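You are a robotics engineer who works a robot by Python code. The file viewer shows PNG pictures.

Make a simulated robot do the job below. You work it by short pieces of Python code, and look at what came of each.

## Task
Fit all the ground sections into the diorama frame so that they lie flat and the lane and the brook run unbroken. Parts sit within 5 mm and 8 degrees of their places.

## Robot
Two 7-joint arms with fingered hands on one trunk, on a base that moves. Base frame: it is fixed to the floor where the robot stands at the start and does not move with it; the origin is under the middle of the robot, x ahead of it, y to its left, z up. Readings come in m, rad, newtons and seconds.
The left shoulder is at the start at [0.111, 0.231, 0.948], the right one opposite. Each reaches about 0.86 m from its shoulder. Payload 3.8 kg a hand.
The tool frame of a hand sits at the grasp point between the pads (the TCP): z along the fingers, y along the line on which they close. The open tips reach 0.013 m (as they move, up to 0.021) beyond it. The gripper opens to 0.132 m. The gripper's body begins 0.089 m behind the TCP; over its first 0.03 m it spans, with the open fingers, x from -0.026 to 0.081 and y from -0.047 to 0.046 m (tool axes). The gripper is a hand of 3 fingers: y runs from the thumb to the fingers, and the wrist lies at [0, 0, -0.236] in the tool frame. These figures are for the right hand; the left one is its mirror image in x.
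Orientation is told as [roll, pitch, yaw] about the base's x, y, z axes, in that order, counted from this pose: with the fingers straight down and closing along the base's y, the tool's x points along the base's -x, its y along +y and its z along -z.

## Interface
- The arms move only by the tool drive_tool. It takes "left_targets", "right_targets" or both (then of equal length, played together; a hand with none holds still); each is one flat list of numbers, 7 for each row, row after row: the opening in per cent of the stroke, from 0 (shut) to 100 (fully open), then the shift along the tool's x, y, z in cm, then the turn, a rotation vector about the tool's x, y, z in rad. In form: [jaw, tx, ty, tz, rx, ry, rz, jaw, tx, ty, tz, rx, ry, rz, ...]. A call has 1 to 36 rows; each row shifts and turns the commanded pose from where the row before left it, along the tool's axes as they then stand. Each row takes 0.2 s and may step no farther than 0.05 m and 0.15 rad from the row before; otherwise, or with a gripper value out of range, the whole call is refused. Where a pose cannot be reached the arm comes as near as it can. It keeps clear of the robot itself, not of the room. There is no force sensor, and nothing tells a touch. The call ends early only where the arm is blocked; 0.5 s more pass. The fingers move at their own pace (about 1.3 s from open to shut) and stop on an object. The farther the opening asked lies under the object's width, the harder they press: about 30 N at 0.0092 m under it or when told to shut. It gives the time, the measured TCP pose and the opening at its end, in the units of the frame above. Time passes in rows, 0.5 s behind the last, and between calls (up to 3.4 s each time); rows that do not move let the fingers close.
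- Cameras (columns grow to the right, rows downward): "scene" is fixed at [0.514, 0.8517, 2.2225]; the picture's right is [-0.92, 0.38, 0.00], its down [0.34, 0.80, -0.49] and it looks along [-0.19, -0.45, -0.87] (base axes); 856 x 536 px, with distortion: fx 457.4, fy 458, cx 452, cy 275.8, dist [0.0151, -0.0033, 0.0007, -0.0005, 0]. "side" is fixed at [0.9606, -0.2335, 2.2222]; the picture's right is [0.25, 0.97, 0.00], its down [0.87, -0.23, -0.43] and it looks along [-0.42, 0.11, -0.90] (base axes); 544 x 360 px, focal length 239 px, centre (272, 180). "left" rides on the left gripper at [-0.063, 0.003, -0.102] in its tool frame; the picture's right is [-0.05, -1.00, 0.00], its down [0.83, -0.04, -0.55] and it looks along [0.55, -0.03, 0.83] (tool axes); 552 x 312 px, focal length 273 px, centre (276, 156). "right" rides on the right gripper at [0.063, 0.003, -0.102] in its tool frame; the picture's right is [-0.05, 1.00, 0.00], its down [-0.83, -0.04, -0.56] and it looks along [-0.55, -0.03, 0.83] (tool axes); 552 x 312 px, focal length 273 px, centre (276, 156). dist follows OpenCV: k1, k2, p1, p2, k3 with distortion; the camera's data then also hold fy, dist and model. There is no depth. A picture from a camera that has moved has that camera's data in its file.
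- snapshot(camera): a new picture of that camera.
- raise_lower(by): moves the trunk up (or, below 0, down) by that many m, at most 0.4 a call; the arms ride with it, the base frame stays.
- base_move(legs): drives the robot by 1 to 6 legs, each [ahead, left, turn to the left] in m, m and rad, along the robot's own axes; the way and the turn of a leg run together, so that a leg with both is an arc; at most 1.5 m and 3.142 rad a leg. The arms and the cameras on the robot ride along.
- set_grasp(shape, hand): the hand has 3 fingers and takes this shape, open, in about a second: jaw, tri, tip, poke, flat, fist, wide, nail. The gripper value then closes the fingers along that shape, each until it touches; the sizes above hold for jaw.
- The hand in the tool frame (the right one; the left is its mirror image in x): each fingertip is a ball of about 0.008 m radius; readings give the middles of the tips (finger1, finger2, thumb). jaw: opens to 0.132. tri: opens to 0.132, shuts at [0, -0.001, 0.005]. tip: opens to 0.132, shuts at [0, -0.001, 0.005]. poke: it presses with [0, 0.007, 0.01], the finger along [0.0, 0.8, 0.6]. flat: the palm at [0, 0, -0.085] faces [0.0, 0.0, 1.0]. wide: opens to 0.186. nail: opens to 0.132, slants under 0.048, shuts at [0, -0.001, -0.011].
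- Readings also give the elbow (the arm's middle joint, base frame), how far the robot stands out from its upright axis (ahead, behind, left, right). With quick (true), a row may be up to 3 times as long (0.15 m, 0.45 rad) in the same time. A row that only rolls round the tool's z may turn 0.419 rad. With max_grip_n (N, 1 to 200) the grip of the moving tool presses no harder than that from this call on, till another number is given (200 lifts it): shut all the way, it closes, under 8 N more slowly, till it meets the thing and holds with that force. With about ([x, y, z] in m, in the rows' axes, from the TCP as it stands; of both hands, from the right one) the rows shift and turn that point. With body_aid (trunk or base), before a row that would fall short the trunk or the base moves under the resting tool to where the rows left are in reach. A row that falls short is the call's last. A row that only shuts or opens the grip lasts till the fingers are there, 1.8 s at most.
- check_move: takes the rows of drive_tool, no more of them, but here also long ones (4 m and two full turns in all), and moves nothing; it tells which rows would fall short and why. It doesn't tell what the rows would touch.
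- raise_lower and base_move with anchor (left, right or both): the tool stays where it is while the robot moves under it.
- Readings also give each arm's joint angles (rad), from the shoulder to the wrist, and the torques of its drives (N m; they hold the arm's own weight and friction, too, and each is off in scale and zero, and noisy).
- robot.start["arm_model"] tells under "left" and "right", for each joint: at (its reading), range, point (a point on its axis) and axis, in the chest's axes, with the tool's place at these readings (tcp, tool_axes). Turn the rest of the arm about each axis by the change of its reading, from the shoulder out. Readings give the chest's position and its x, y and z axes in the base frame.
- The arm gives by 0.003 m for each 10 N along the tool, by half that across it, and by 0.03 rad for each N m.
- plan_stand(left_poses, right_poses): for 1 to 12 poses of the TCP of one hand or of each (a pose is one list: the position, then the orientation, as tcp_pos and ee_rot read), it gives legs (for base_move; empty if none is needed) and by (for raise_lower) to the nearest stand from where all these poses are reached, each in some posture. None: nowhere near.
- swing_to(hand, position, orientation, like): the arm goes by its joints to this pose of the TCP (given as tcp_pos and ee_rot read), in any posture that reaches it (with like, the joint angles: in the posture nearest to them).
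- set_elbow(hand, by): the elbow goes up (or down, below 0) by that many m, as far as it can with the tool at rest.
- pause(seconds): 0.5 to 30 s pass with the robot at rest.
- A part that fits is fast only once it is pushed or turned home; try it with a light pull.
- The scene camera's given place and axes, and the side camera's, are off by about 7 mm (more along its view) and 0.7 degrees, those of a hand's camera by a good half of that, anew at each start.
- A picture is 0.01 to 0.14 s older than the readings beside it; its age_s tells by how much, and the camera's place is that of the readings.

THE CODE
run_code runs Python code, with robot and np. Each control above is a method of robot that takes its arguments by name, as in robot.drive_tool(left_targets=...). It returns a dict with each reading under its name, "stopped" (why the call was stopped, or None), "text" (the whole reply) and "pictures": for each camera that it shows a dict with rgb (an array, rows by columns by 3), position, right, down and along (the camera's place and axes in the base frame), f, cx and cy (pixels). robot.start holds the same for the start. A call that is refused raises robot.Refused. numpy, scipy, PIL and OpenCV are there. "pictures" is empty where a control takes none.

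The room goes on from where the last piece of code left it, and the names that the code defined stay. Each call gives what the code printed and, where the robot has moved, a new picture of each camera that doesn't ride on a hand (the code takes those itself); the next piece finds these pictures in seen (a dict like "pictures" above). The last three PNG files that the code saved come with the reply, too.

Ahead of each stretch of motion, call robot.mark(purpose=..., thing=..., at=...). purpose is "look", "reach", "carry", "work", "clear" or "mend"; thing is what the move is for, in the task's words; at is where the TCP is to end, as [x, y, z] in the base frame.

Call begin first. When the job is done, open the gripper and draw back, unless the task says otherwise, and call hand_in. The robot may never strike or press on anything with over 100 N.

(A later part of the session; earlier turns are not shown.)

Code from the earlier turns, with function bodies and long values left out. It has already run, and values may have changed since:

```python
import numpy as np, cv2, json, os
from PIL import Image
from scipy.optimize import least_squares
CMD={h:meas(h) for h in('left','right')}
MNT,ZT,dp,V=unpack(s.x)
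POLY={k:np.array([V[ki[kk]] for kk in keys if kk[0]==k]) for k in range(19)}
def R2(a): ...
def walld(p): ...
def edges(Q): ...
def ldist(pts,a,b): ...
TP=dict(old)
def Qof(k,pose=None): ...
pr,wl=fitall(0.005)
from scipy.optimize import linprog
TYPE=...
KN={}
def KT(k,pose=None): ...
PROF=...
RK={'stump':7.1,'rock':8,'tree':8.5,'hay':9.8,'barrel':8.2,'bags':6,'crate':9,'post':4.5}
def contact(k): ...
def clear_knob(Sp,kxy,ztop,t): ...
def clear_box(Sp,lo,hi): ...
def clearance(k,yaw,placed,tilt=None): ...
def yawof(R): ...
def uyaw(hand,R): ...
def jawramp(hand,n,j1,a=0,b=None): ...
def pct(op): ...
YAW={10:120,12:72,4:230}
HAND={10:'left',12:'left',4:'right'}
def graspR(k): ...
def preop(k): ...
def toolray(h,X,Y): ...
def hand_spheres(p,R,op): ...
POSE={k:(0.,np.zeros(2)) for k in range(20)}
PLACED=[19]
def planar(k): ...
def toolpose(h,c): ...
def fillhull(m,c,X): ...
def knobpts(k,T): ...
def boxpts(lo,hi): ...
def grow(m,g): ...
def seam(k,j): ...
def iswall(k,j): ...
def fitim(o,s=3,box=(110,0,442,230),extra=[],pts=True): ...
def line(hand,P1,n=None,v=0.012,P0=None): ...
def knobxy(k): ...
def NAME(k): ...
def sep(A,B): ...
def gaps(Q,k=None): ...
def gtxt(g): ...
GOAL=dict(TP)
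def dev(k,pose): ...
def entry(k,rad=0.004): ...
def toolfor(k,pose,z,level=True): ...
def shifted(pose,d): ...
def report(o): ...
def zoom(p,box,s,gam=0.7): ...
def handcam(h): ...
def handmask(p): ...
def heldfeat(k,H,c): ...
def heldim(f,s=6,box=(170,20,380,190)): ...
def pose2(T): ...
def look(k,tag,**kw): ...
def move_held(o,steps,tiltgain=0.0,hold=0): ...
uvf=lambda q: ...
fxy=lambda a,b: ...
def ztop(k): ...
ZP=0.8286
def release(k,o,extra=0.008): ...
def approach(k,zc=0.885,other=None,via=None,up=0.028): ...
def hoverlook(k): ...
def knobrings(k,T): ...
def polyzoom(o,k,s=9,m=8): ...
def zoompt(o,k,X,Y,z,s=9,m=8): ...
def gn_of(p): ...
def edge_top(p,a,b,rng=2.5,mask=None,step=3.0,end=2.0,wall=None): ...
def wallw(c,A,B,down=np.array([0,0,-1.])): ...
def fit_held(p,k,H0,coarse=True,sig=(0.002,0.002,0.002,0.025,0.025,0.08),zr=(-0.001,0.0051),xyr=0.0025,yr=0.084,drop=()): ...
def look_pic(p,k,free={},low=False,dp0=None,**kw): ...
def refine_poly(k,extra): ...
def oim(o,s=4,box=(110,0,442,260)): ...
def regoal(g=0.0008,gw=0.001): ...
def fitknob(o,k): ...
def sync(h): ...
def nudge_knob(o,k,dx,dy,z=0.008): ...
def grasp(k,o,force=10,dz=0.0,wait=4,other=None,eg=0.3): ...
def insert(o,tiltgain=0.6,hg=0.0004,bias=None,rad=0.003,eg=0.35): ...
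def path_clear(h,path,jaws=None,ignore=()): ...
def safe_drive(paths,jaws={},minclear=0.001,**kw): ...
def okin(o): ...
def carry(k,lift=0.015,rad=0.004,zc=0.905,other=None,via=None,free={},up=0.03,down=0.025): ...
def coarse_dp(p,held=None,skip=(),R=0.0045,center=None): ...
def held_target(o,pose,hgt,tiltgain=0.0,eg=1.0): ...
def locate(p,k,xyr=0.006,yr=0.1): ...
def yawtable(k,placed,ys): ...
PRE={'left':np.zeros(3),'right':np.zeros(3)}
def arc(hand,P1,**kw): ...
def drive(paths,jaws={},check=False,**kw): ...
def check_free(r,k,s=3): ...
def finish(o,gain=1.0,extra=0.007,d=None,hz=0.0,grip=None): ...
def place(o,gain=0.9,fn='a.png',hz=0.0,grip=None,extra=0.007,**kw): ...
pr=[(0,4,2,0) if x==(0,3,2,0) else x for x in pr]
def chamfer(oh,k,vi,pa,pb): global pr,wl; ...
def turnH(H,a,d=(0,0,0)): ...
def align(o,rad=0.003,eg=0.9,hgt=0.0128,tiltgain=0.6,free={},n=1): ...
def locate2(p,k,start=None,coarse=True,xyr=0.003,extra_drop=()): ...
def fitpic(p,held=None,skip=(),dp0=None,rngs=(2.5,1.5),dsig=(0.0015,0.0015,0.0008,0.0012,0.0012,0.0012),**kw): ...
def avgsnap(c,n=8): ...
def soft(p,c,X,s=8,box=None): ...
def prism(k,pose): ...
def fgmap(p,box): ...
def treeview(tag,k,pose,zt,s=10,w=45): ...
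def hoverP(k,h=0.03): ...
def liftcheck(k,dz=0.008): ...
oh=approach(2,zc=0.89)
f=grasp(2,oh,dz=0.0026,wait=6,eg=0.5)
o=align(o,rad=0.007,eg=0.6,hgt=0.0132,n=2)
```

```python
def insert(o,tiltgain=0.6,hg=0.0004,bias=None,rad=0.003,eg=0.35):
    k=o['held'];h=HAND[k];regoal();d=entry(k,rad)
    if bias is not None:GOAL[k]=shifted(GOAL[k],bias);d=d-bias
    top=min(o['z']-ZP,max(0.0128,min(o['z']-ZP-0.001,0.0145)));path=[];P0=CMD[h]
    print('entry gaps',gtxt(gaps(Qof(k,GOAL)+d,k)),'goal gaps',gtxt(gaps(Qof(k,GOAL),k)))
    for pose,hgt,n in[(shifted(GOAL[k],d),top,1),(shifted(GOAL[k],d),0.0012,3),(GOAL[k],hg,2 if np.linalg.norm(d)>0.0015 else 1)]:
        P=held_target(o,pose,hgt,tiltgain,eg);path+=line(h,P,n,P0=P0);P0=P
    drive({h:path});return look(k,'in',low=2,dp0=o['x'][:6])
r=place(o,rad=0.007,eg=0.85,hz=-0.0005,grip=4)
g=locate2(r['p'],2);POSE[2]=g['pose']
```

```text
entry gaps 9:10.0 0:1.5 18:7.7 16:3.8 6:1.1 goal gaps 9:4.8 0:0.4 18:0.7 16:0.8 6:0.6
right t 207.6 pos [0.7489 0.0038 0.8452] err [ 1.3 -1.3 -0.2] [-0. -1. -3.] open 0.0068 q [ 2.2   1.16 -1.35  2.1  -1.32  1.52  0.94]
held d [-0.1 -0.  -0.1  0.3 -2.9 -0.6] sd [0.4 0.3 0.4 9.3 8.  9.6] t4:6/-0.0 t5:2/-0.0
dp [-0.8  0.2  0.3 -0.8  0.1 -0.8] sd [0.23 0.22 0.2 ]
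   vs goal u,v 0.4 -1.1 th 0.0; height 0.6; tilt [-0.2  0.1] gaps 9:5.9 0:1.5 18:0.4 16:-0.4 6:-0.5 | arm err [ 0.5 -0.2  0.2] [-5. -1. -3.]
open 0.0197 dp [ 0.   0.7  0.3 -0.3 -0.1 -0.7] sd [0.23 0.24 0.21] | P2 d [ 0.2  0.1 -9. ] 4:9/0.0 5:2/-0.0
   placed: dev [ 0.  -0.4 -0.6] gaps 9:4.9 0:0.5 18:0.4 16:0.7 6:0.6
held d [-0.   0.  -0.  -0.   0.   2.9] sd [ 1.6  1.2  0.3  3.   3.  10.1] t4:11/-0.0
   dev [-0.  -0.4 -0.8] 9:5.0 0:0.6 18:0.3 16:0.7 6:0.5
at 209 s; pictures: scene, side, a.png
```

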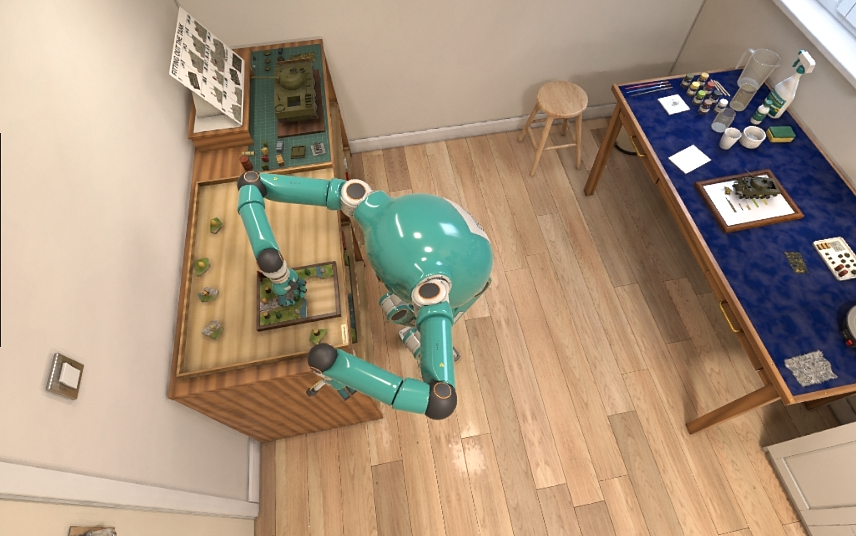

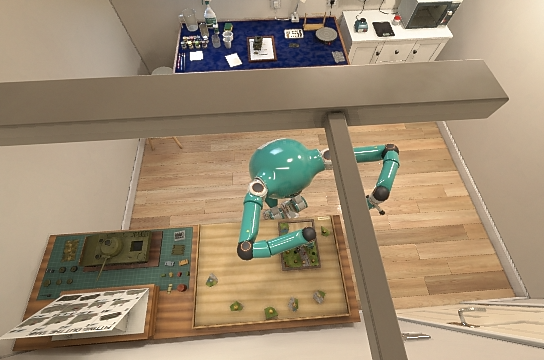

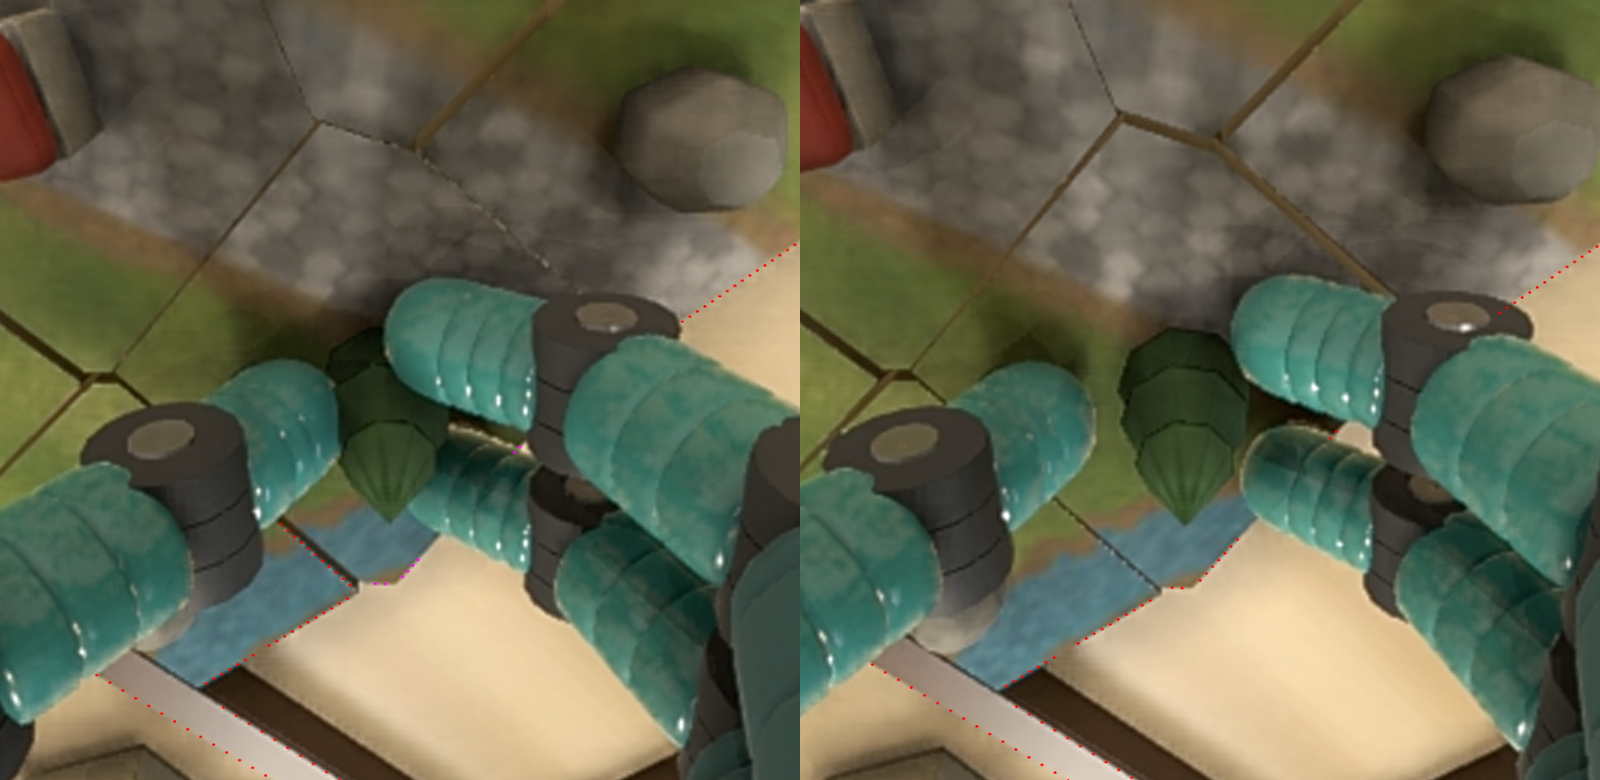

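```python
def plan_last(Lk,gmin=0.0005,dmax=0.002,rem=None):
    fr=[k for k in range(19) if k not in PLACED];c0={k:POLY[k].mean(0) for k in POLY}
    xn=np.ravel([np.r_[TP[k][0],R2(TP[k][0])@c0[k]+TP[k][1]] for k in fr])
    def un(x):
        P={k:POSE[k] for k in PLACED};P.update({k:(x[3*n],x[3*n+1:3*n+3]-R2(x[3*n])@c0[k]) for n,k in enumerate(fr)});return P
    def con(x):
        P=un(x);Q={k:Qof(k,P) for k in P};r=[];m_=[]
        for k,j,m,i in pr:
            if k in PLACED and m in PLACED:continue
            a,b=edges(Q[k])[j];c,e=edges(Q[m])[i]
            if np.linalg.norm(b-a)<0.009:continue
            r+=list(ldist(np.array([c,e]),a,b));m_+=[Lk in(k,m)]*2
        for k,j,w in wl:
            if k in PLACED:continue
            r+=[walld(v)[w] for v in edges(Q[k])[j]];m_+=[k==Lk]*2
        return np.array(r),np.array(m_)
    r0,m_=con(xn);J=np.array([(con(xn+e*1e-5)[0]-r0)/1e-5 for e in np.eye(len(xn))]).T;n=len(xn)
    A=np.c_[-J,m_.astype(float)];b=r0-np.where(m_,0,gmin)
    s=linprog(np.r_[np.zeros(n),-1],A_ub=A,b_ub=b,bounds=[(-0.012,0.012),(-dmax,dmax),(-dmax,dmax)]*len(fr)+[(0,1)])
    if not s.success:return None,None
    P=un(xn+s.x[:n]);return s.x[-1],P
for Lk in(11,15,17,13,3):
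    t,P=plan_last(Lk,gmin=0.0004)
    print(Lk,None if t is None else (round(t*1000,2),{k:dev(k,P[k]).tolist() for k in P if k not in PLACED}))
import itertools
def simorder(order):
    sv=(list(PLACED),dict(POSE));out=[]
    for k in order:
        d=entry(k,0.007);out.append((k,round(min(gaps(Qof(k,GOAL)+d,k).values())*1000,1)));POSE[k]=GOAL[k];PLACED.append(k)
    PLACED[:]=sv[0];POSE.update(sv[1]);return out
regoal()
for od in([14,13,3,15,17,11],[14,13,3,17,11,15],[14,13,3,15,11,17],[14,3,15,11,13,17],[14,3,15,11,17,13]):print(simorder(od))
for k in(14,13,3,15,17,11):
    print(k,[(x[0],x[2],(ldist(np.array(edges(Qof(x[2],TP))[x[3]]),*edges(Qof(x[0],TP))[x[1]])*1000).round(1).tolist()) for x in pr if k in(x[0],x[2])])
```

```text
11 (np.float64(1.16), {3: [0.3, -1.5, -0.1], 11: [-0.0, -2.0, -0.3], 13: [-1.0, -1.5, -0.6], 14: [-0.1, -1.1, -0.0], 15: [-0.8, 1.0, -0.3], 17: [0.5, -2.0, -0.3]})
15 (np.float64(1.05), {3: [-0.8, -1.3, -0.3], 11: [-0.8, -2.2, -0.3], 13: [-1.0, -1.5, -0.6], 14: [-0.1, -1.0, -0.2], 15: [-1.5, 0.4, -0.3], 17: [-0.8, -2.0, -0.4]})
17 (np.float64(1.45), {3: [0.2, -1.5, 0.0], 11: [-0.8, 0.4, -0.3], 13: [-1.0, -1.5, -0.6], 14: [-0.1, -1.1, 0.1], 15: [-0.6, 0.7, 0.2], 17: [0.1, -0.1, 0.3]})
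13 (np.float64(1.11), {3: [-0.1, 1.5, -0.7], 11: [-0.8, -0.5, -0.3], 13: [-0.3, -0.0, -0.6], 14: [-0.0, -1.1, 0.1], 15: [-1.8, 1.0, -0.3], 17: [-0.5, 0.0, -0.7]})
3 (np.float64(1.26), {3: [-0.7, 0.1, -0.7], 11: [-0.8, 0.8, -0.3], 13: [-1.0, -1.5, -0.6], 14: [-0.3, -0.7, -0.7], 15: [-1.1, 0.6, -0.7], 17: [-0.8, 1.4, -0.3]})
[(14, np.float64(3.5)), (13, np.float64(2.1)), (3, np.float64(1.4)), (15, np.float64(1.4)), (17, np.float64(0.9)), (11, np.float64(0.6))]
[(14, np.float64(3.5)), (13, np.float64(2.1)), (3, np.float64(1.4)), (17, np.float64(2.2)), (11, np.float64(1.2)), (15, np.float64(0.6))]
[(14, np.float64(3.5)), (13, np.float64(2.1)), (3, np.float64(1.4)), (15, np.float64(1.4)), (11, np.float64(1.9)), (17, np.float64(0.7))]
[(14, np.float64(3.5)), (3, np.float64(4.6)), (15, np.float64(1.4)), (11, np.float64(1.9)), (13, np.float64(0.6)), (17, np.float64(0.7))]
[(14, np.float64(3.5)), (3, np.float64(4.6)), (15, np.float64(1.4)), (11, np.float64(1.9)), (17, np.float64(0.7)), (13, np.float64(0.6))]
14 [(1, 14, [0.7, 0.9]), (3, 14, [0.7, 0.8]), (6, 14, [0.9, 0.9]), (7, 14, [0.9, 0.9]), (13, 14, [1.1, 0.6])]
13 [(1, 13, [1.0, 1.3]), (3, 13, [1.0, 0.2]), (13, 17, [1.6, 1.0]), (13, 14, [1.1, 0.6])]
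3 [(2, 3, [0.8, 0.7]), (3, 15, [0.8, 0.8]), (3, 6, [0.3, 1.6]), (3, 14, [0.7, 0.8]), (3, 13, [1.0, 0.2]), (3, 17, [0.8, 0.7])]
15 [(0, 15, [0.0, 1.4]), (3, 15, [0.8, 0.8]), (11, 15, [0.7, 0.7]), (15, 17, [1.2, 1.3])]
17 [(3, 17, [0.8, 0.7]), (11, 17, [0.9, 0.9]), (13, 17, [1.6, 1.0]), (15, 17, [1.2, 1.3])]
11 [(11, 15, [0.7, 0.7]), (11, 17, [0.9, 0.9])]
at 209 s; pictures: none, as the robot has not moved
```

```python
def regoal(g=0.0005,gw=0.0006,last=17,gl=0.0017):
    fr=[k for k in range(19) if k not in PLACED];c0={k:POLY[k].mean(0) for k in POLY}
    def un(x):
        P={k:POSE[k] for k in PLACED};P.update({k:(x[3*n],x[3*n+1:3*n+3]-R2(x[3*n])@c0[k]) for n,k in enumerate(fr)});return P
    xn=np.ravel([np.r_[TP[k][0],R2(TP[k][0])@c0[k]+TP[k][1]] for k in fr])
    def res(x):
        P=un(x);Q={k:Qof(k,P) for k in P};r=[]
        for k,j,m,i in pr:
            if k in PLACED and m in PLACED:continue
            a,b=edges(Q[k])[j];c,e=edges(Q[m])[i];w=min(1,np.linalg.norm(b-a)/0.03);L_=last in(k,m);d=(ldist(np.array([c,e]),a,b)-(gl if L_ else g))*1000
            r+=list(w*(np.where(d<0,0.8*d,0.15*d) if L_ else np.where(d<0,2*d,0.4*d)))
        for k,j,w in wl:
            if k in PLACED:continue
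            d=np.array([walld(v)[w]-(gl if k==last else gw) for v in edges(Q[k])[j]])*1000
            r+=list(np.where(d<0,0.8*d,0.15*d) if k==last else np.where(d<0,2*d,0.4*d))+[0.5*(d[0]-d[1])]
        return np.r_[r,(x-xn)*np.tile([10,200,200],len(fr))]
    s=least_squares(lambda y:res(xn+y),np.zeros(len(xn)),loss='soft_l1',f_scale=0.5,x_scale=1e-3,max_nfev=40);GOAL.update(un(xn+s.x))
regoal();print({k:dev(k,GOAL[k]).tolist() for k in(14,13,3,15,11,17)});print(simorder([14,13,3,15,11,17]))
yawtable(14,PLACED,[205,215,225,125,305])
YAW[14]=215;HAND[14]='right'
PRE['right']=CMD['right'][1][:,1]*0.0005
oh=approach(14,zc=0.912)
Image.fromarray(np.hstack([fitim(oh,4,(150,0,400,200),knobrings(14,oh['Ts'][14]))])).save('a.png')
Image.fromarray(polyzoom(oh,14)).save('b.png')
```

```text
{14: [-0.2, -0.7, -0.1], 13: [-0.3, -1.3, -0.2], 3: [0.2, -0.6, -0.6], 15: [-0.8, 0.5, -0.1], 11: [-0.5, 0.6, -0.1], 17: [-0.1, -0.3, 0.2]}
[(14, np.float64(3.4)), (13, np.float64(2.1)), (3, np.float64(1.9)), (15, np.float64(1.5)), (11, np.float64(1.8)), (17, np.float64(1.1))]
14 turn -157 205:26/8 215:22/12 225:20/13 125:32/9 305:23/-2
   clearance right 13.7 (6, 0) rows 16
right t 213.1 pos [ 1.0305 -0.1342  0.8642] err [-0.9 -1.8 -1.3] [0. 5. 1.] open 0.0297 q [ 2.12  1.02 -1.28  0.87 -1.51  1.72 -1.64]
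dp [ 0.1 -0.3 -0.7  0.  -0.1 -0.1] sd [0.42 0.37 0.3 ] | P14 d [-0.   0.1 -2.4] 0:8/-0.1 1:26/-0.1 2:12/-0.0 3:24/-0.1 4:19/-0.0
P14 vertex change mm [0.1 0.1 0.  0.  0. ] | close res 0:10/-0.0 1:31/-0.1 2:15/-0.0 3:30/-0.0 4:23/0.0
   arm err [-0.5 -0.9 -0.9]
at 213 s; pictures: scene, side, a.png, b.png
```

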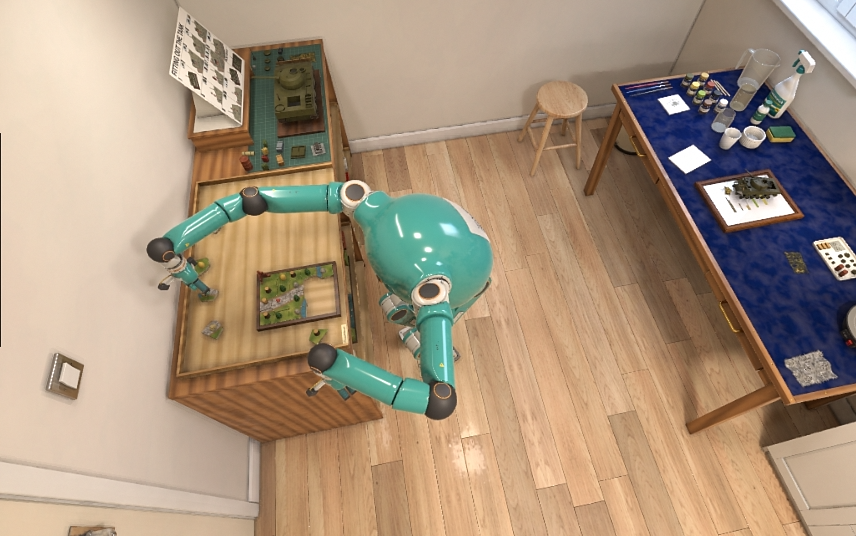

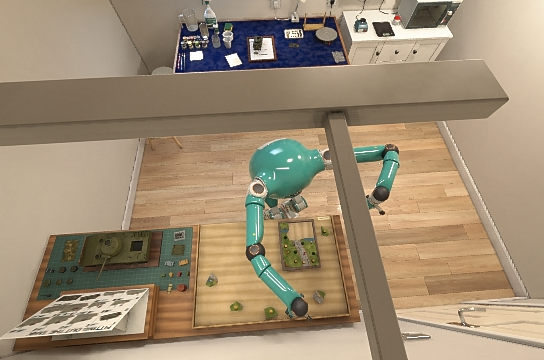

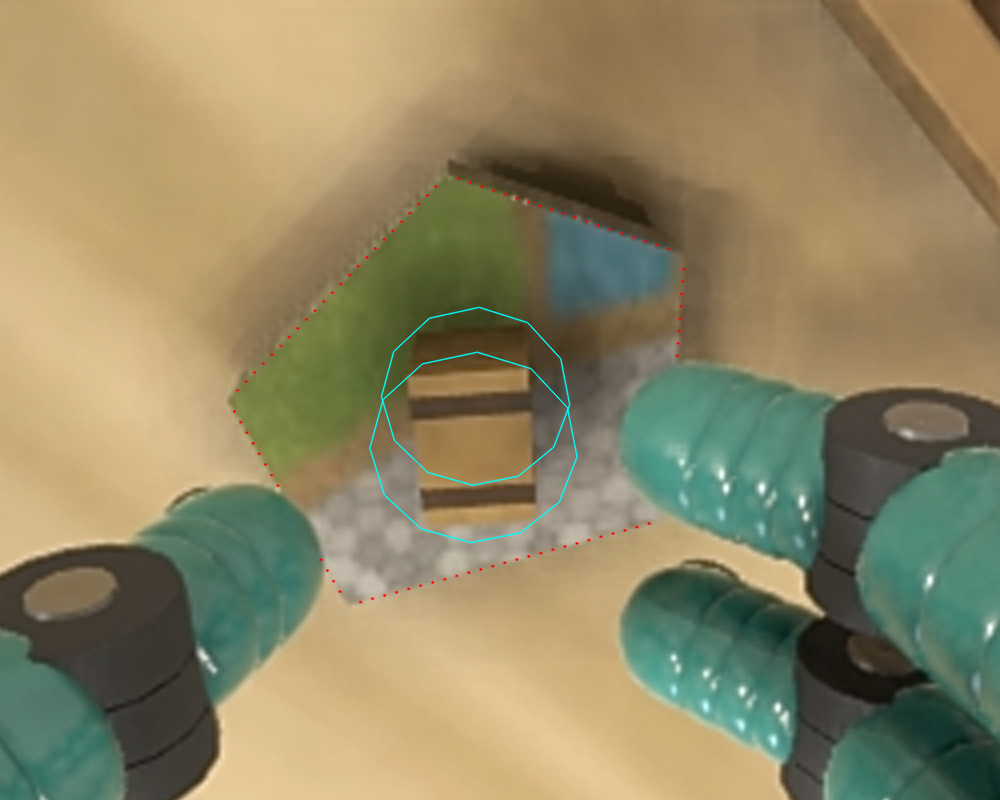

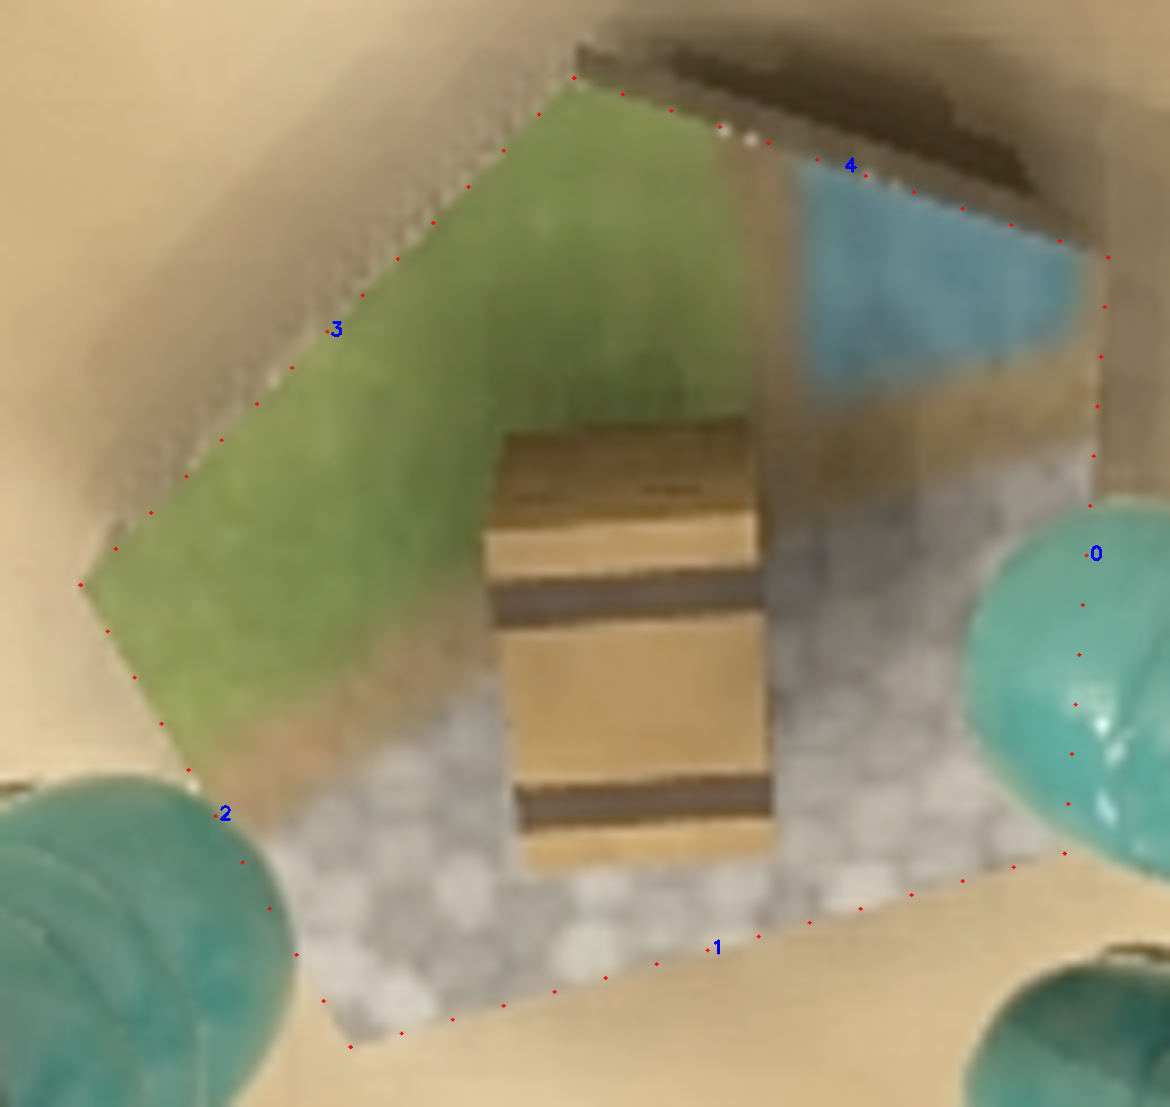

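```python
def boxmeas(oh,k,base,top):
    B=np.array([zoompt(oh,k,*q,ZT) for q in base])
    hs=np.arange(0.006,0.03,0.0002);hh=hs[np.argmin([np.linalg.norm(np.array([zoompt(oh,k,*q,ZT+h_) for q in top[:2]])-B) for h_ in hs])]
    T=np.array([zoompt(oh,k,*q,ZT+hh) for q in top]);c=T.mean(0);e1=(T[1]-T[0]+T[2]-T[3])/2;e2=(T[3]-T[0]+T[2]-T[1])/2
    a=(np.degrees(np.arctan2(e2[1],e2[0])),np.degrees(np.arctan2(e1[1],e1[0]))-90)
    print('height',round(hh*1000,1),'width',round(np.linalg.norm(e1)*1000,1),'length',round(np.linalg.norm(e2)*1000,1),'yaw',np.mod(a,360).round(1),'centre-KN',((c-KN[k])*1000).round(1));return c,hh
c,hh=boxmeas(oh,14,[(505,435),(750,420)],[(485,533),(755,513),(775,855),(525,870)])
print(PROF['crate'],contact(14))
```

```text
height 14.8 width 14.1 length 20.0 yaw [216.6 216.8] centre-KN [-0.3 -0.3]
([0, 16], [12.5, 12.5]) (np.float64(0.016749834435270748), np.float64(-0.00017491721763537526))
at 213 s; pictures: none, as the robot has not moved
```

```python
KN[14]=c;RK['crate']=7;YAW[14]=216.7;PROF['crate']=([0,15],[11.5,11.5])
HL={'bags':10,'crate':10,'post':7}
def contact(k):
    t=TYPE[k];r=RK[t]
    if t in HL: yf=r+np.sqrt(8.2**2-(12.2-HL[t])**2)
    else: yf=np.sqrt((r+8.2)**2-12.2**2)
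    yt=r+8.2;return (yf+yt-17)/1000,((yt-yf)/2-0.5)/1000
f=grasp(14,oh,dz=0.0017,wait=6,eg=0.5)
Image.fromarray(heldim(f,4,(150,0,400,200))).save('a.png')
```

```text
clearance right 20.2 ('tray', 3) rows 11
right t 216.7 pos [ 1.0327 -0.1326  0.8361] err [ 1.2 -0.4 -1.3] [ 0.  3. -1.] open 0.0091 q [ 2.07  1.02 -1.28  0.89 -1.52  1.67 -1.66]
tips [[0.012, 0.0124, 0.005], [-0.012, 0.0118, 0.005], [0.0002, -0.0137, 0.0041]]
held d [-0.4 -0.  -0.1  2.  -5.5 12.4] sd [ 0.1  0.2  0.3 10.4  8.9  6.7] t0:5/-0.0 t1:20/0.0 t2:6/0.0 t3:35/0.0 t4:26/-0.1 b4:26/0.2
tool-target mm [ 0.8 -0.8 -0.8] arm err [ 0.5 -1.3 -0.9] knob in tool [-0.5 -1.5 15.6] expected open 0.0131
at 217 s; pictures: scene, side, a.png
```

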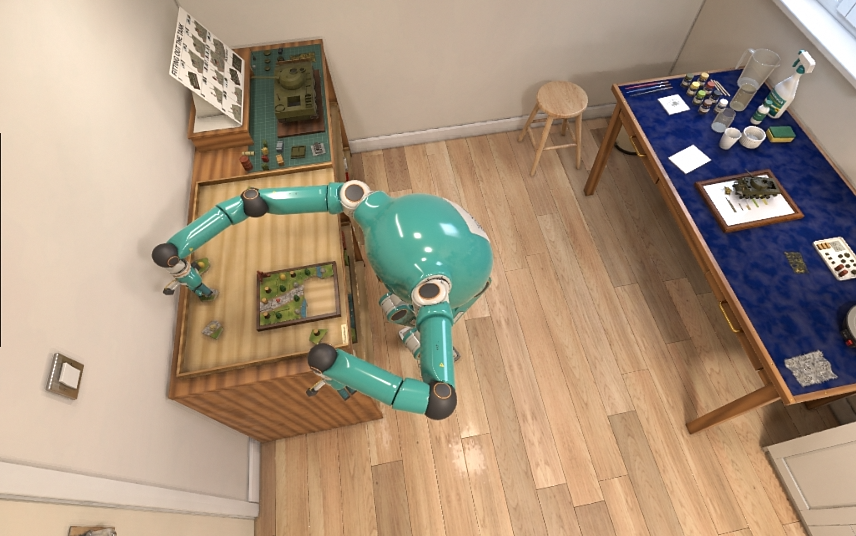

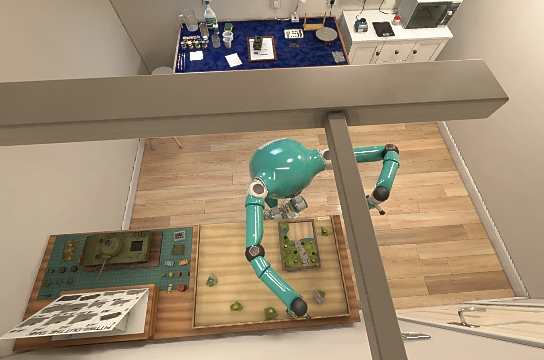

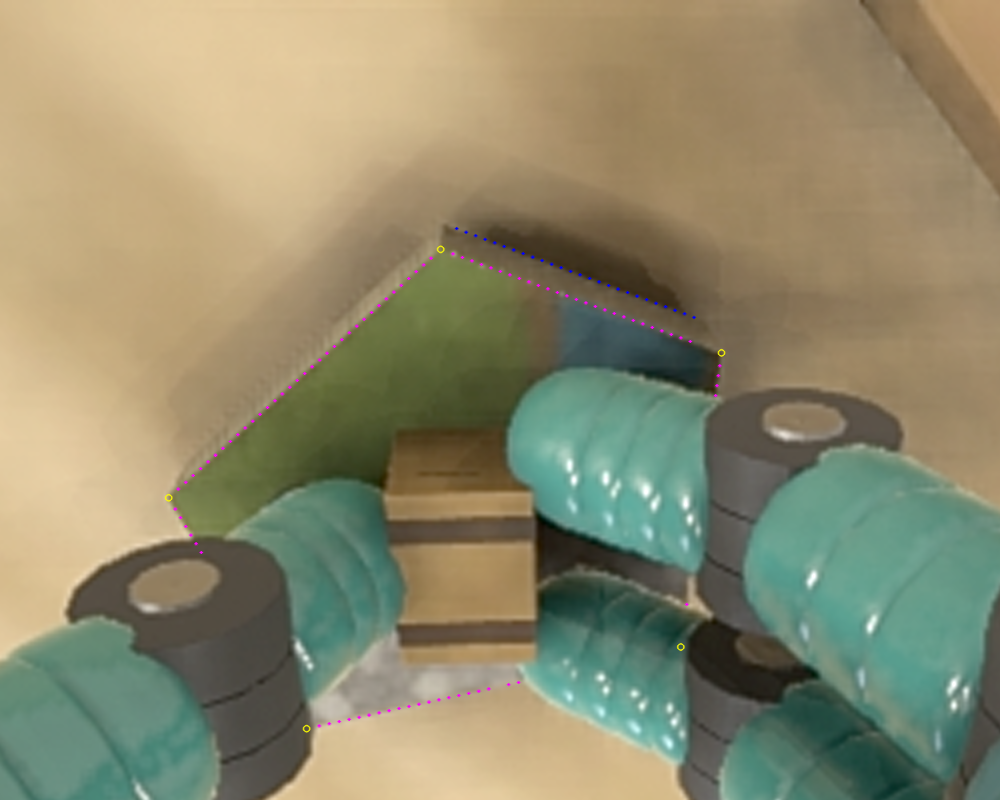

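```python
o=carry(14,zc=0.91,via=np.array([0.008,0.045]),rad=0.004,lift=0.016,free={6:0.0004,7:0.0004,1:0.0004})
Image.fromarray(oim(o,3,(60,0,500,312))).save('a.png')
```

```text
goal dev [-0.2 -0.8 -0. ] gaps 8:8.1 7:0.8 1:0.6 6:0.5 2:7.8 | entry [-1.7  3.6] 7:4.7 1:2.2 6:2.3 2:7.1
   clearance right 10.3 (7, 23) rows 24
right t 222.0 pos [ 0.6807 -0.0391  0.8585] err [-0.4 -0.6 -1.7] [ 1. -2.  0.] open 0.009 q [ 2.31  1.31 -1.38  2.4  -1.24  1.48  2.32]
held d [-0.  -0.1 -0.   6.6  0.5 -0.1] sd [ 0.1  0.2  0.4 10.4  9.3  6.7] t0:3/-0.0 t1:19/0.0 t2:4/-0.0 t3:34/0.0 t4:26/-0.0 b4:26/0.3
dp [ 1.6  1.6 -1.2 -0.6 -0.7 -0.3] sd [0.21 0.22 0.2 ] | P1 d [ 0.4  0.2 -2.1] 0:6/-0.1 4:33/0.1 | P6 d [ 0.1  0.1 -1.2] 0:2/-0.0 6:4/0.1 | P7 d [0.1 0.2 1.1] 2:27/-0.0 3:5/0.0
   vs goal u,v -3.3 3.5 th -0.1; height 14.7; tilt [-0.4  0. ] gaps 7:4.9 1:0.6 6:4.0 2:8.7 | arm err [-1.8  0.2 -1.3] [ 1.  1. -2.]
at 222 s; pictures: scene, side, a.png
```

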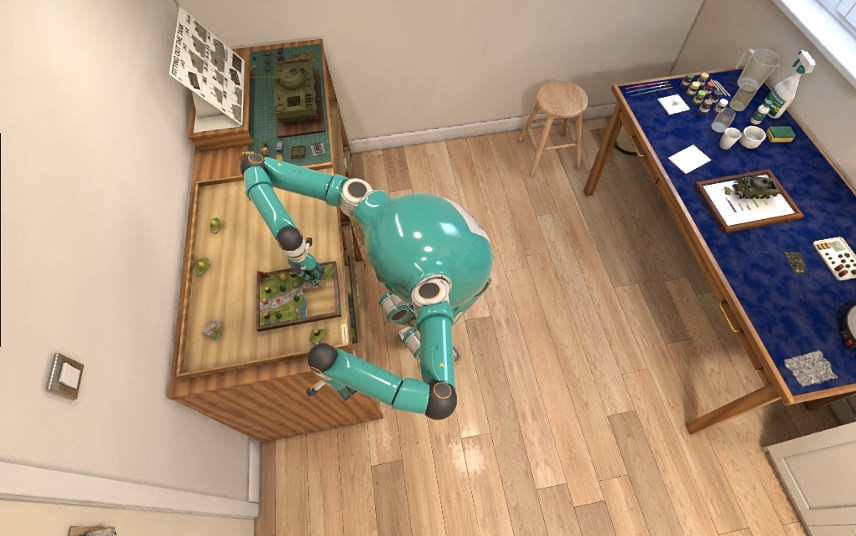

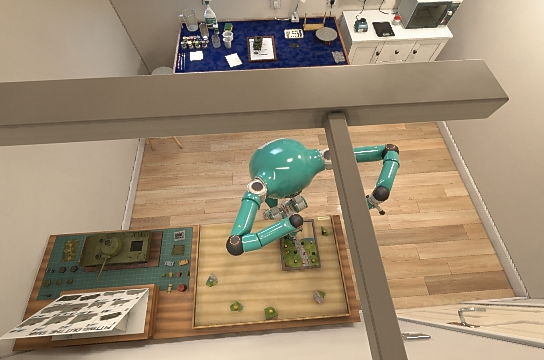

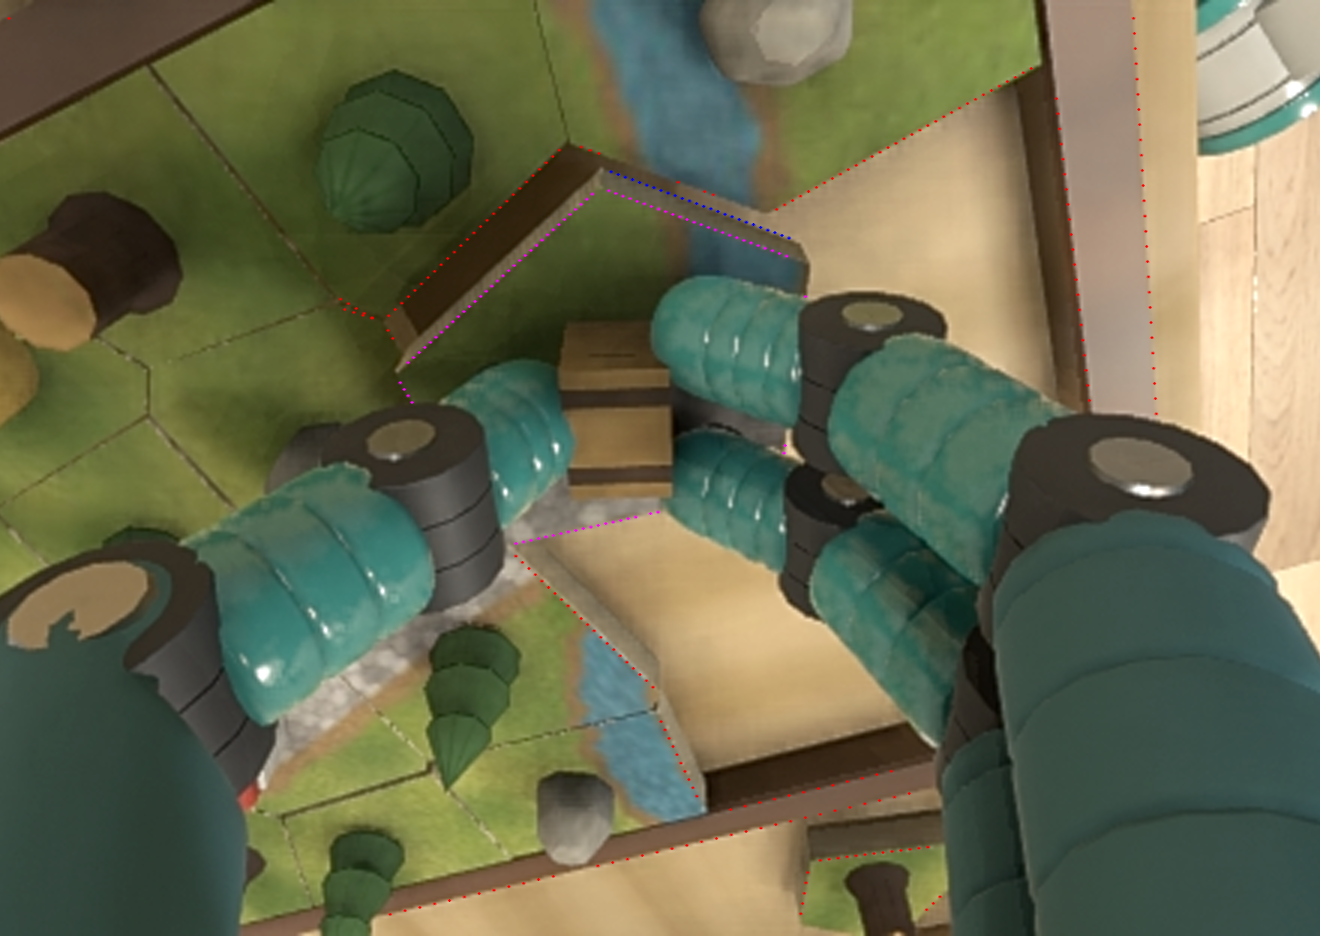

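```python
r=place(o,rad=0.004,eg=0.7,hz=-0.0003,grip=4)
g=locate2(r['p'],14);POSE[14]=g['pose']
```

```text
entry gaps 7:4.8 1:2.1 6:2.3 2:6.9 goal gaps 8:8.4 7:0.8 1:0.5 6:0.5 2:7.5
right t 223.5 pos [ 0.6834 -0.0432  0.8461] err [-0.1 -0.5  0.8] [ 1. -6. -2.] open 0.009 q [ 2.27  1.32 -1.39  2.41 -1.28  1.46  2.31]
held d [-0.   0.1 -0.  -0.3  0.   1.8] sd [0.3 0.2 0.4 9.2 9.1 8.9] t0:4/-0.0 t1:20/0.0
dp [-0.5  0.7 -1.  -0.2 -0.3  0.4] sd [0.2  0.18 0.17]
   vs goal u,v 0.1 -0.1 th -0.1; height 0.7; tilt [-0.5  0.1] gaps 8:8.1 7:0.6 1:0.4 6:0.3 2:7.7 | arm err [-1.2  0.4 -0.5] [ 0. -5. -2.]
open 0.0181 dp [-0.3  1.1 -0.1  0.3 -0.   0.3] sd [0.2  0.18 0.17] | P14 d [-0.1  0.4  5.1] 0:3/0.0 1:22/-0.0
   placed: dev [-0.3 -0.1  0.3] gaps 8:8.9 7:1.3 1:0.7 6:0.8 2:6.9
held d [-0.   0.  -0.  -0.1 -0.  -1. ] sd [0.3 0.2 0.3 3.  3.  8.1] t0:4/0.0 t1:26/0.0
   dev [-0.3 -0.1  0.3] 8:8.9 7:1.3 1:0.7 6:0.8 2:6.9
at 225 s; pictures: scene, side, a.png
```

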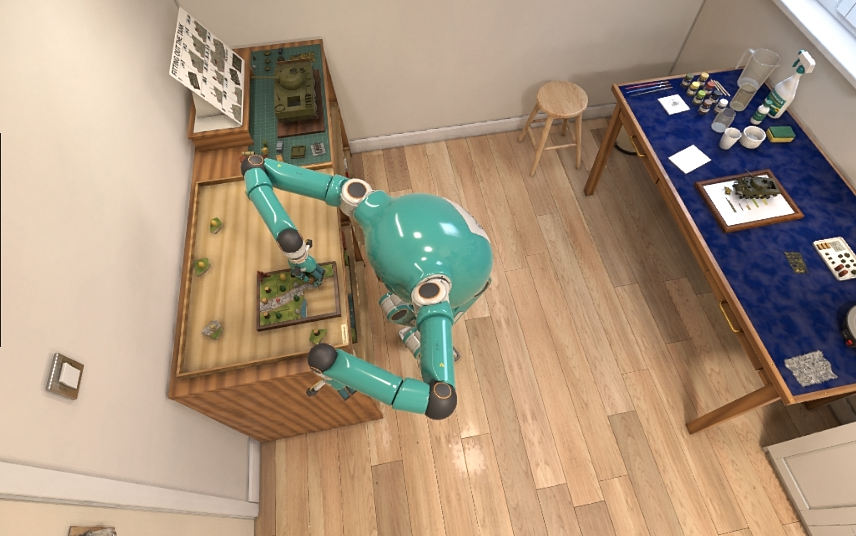

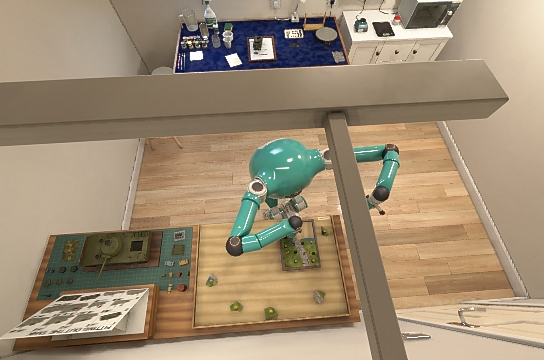

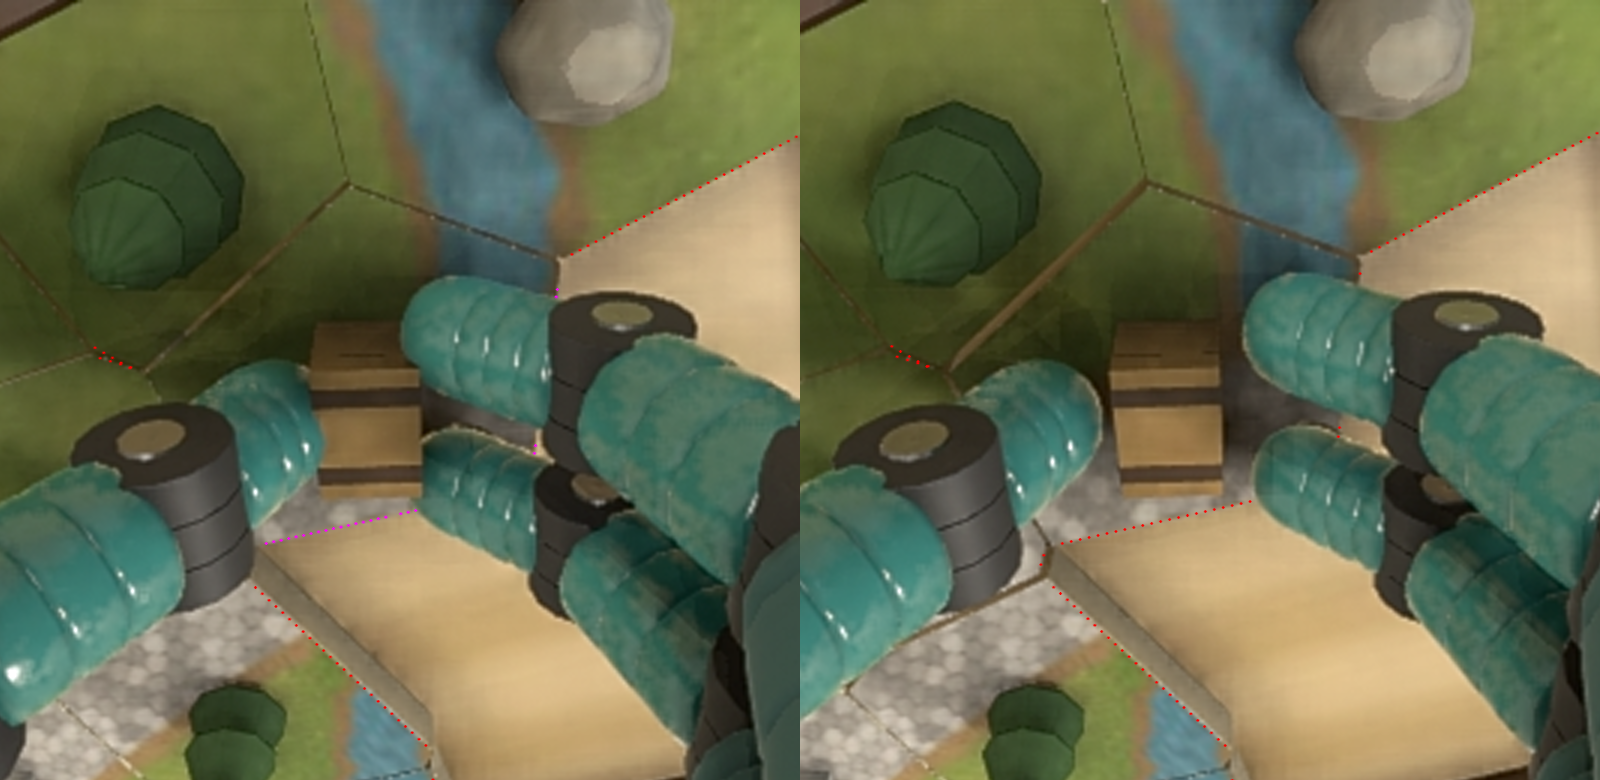

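```python
yawtable(13,PLACED,[20,30,40,200,210,220])
yawtable(3,PLACED+[13],range(20,290,10))
yawtable(15,PLACED+[13,3],range(110,220,10))
yawtable(11,PLACED+[13,3,15],range(-130,100,10))
yawtable(17,PLACED+[13,3,15,11],range(20,230,10))
print(PROF['bags'],PROF['hay'],PROF['rock'])
for y in(30,210):
    YAW[13]=y;HAND[13]='right';P=hoverP(13);n,s=arc('right',P,zc=0.9,up=0.028,down=0.005);path=s(n)+line('right',(P[0]-[0,0,0.03],P[1]),P0=P)
    print(y,n,drive({'right':path},check=True))
```

```text
13 turn 125 20:67/8 30:61/7 40:55/9 200:58/18 210:54/15 220:51/12
3 turn 131 20:99/7 30:99/10 40:99/9 50:99/7 60:99/7 70:99/8 80:99/10 90:99/8 100:99/4 110:99/3 120:99/4 130:99/7 140:99/7 150:99/4 160:99/3 170:99/4 180:99/8 190:99/11 200:99/9 210:99/7 220:99/8 230:99/9 240:99/12 250:99/16 260:99/20 270:99/19 280:99/14
15 turn 79 110:6/13 120:9/11 130:13/11 140:17/13 150:23/16 160:26/15 170:22/16 180:17/18 190:12/17 200:8/16 210:5/15
11 turn 42 -130:31/6 -120:36/3 -110:38/2 -100:35/2 -90:30/5 -80:26/7 -70:22/10 -60:19/12 -50:17/15 -40:16/18 -30:16/21 -20:16/23 -10:18/20 0:16/16 10:16/12 20:16/8 30:17/5 40:19/2 50:22/2 60:26/3 70:30/7 80:35/11 90:39/14
17 turn 122 20:49/5 30:43/2 40:38/-2 50:34/-6 60:31/-7 70:30/-7 80:29/-6 90:30/-1 100:31/2 110:34/7 120:38/10 130:43/7 140:49/6 150:55/6 160:59/4 170:55/4 180:49/1 190:44/-1 200:40/-5 210:36/-7 220:34/-7
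([0, 8, 16], [12, 12, 9]) ([0, 8, 16, 22, 27], [10, 10, 8.5, 5.5, 1]) ([0, 6, 12, 17], [8, 8.5, 7.5, 4])
30 13 ['every row is in reach']
210 23 ['every row is in reach']
at 225 s; pictures: scene, side
```

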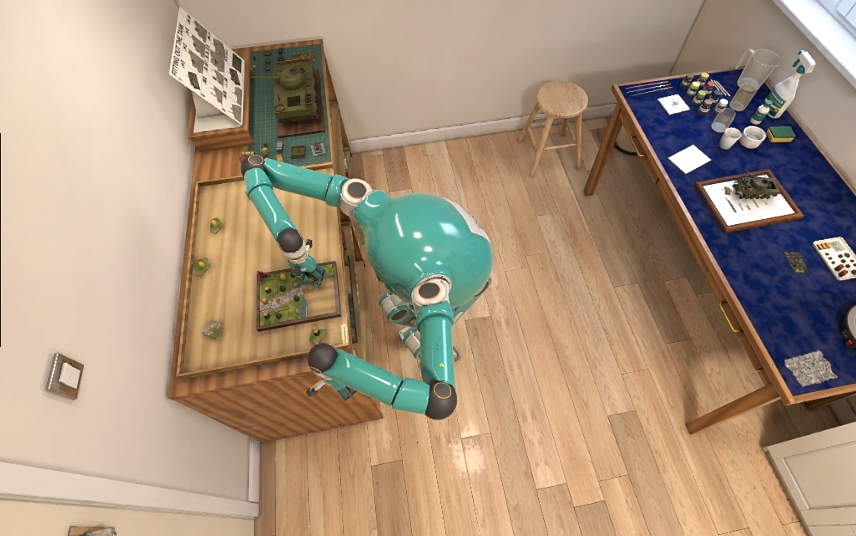

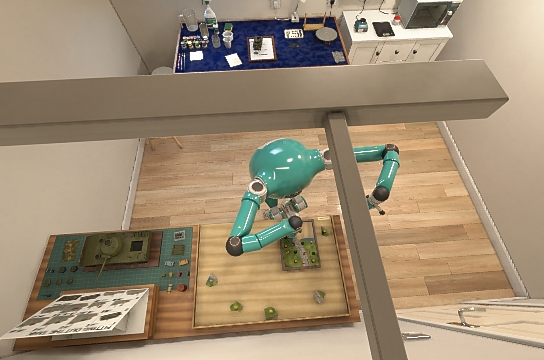

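```python
YAW[13]=30;HAND[13]='right'
PRE['right']=-CMD['right'][1][:,1]*0.0007
oh=approach(13,zc=0.895)
Image.fromarray(np.hstack([fitim(oh,4,(150,0,400,200),knobrings(13,oh['Ts'][13]))])).save('a.png')
Image.fromarray(polyzoom(oh,13)).save('b.png')
```

```text
clearance right 13.8 (7, 0) rows 13
right t 228.2 pos [1.024  0.0059 0.8658] err [-1.9  0.5  0.3] [ 1. -0. -6.] open 0.0225 q [ 2.24  0.69 -1.47  0.63 -1.38  1.66  1.7 ]
dp [-0.2  1.   0.3  0.1 -0.  -0. ] sd [0.44 0.43 0.36] | P13 d [ 0.  -0.1  4. ] 0:8/-0.0 1:4/-0.1 2:23/-0.0 3:8/0.1 4:28/-0.0
P13 vertex change mm [0.1 0.1 0.1 0.3 0.1] | close res 0:11/-0.0 1:4/-0.1 2:28/0.0 3:10/-0.0 4:34/-0.0
   arm err [-3.   1.4  0.3]
at 228 s; pictures: scene, side, a.png, b.png
```

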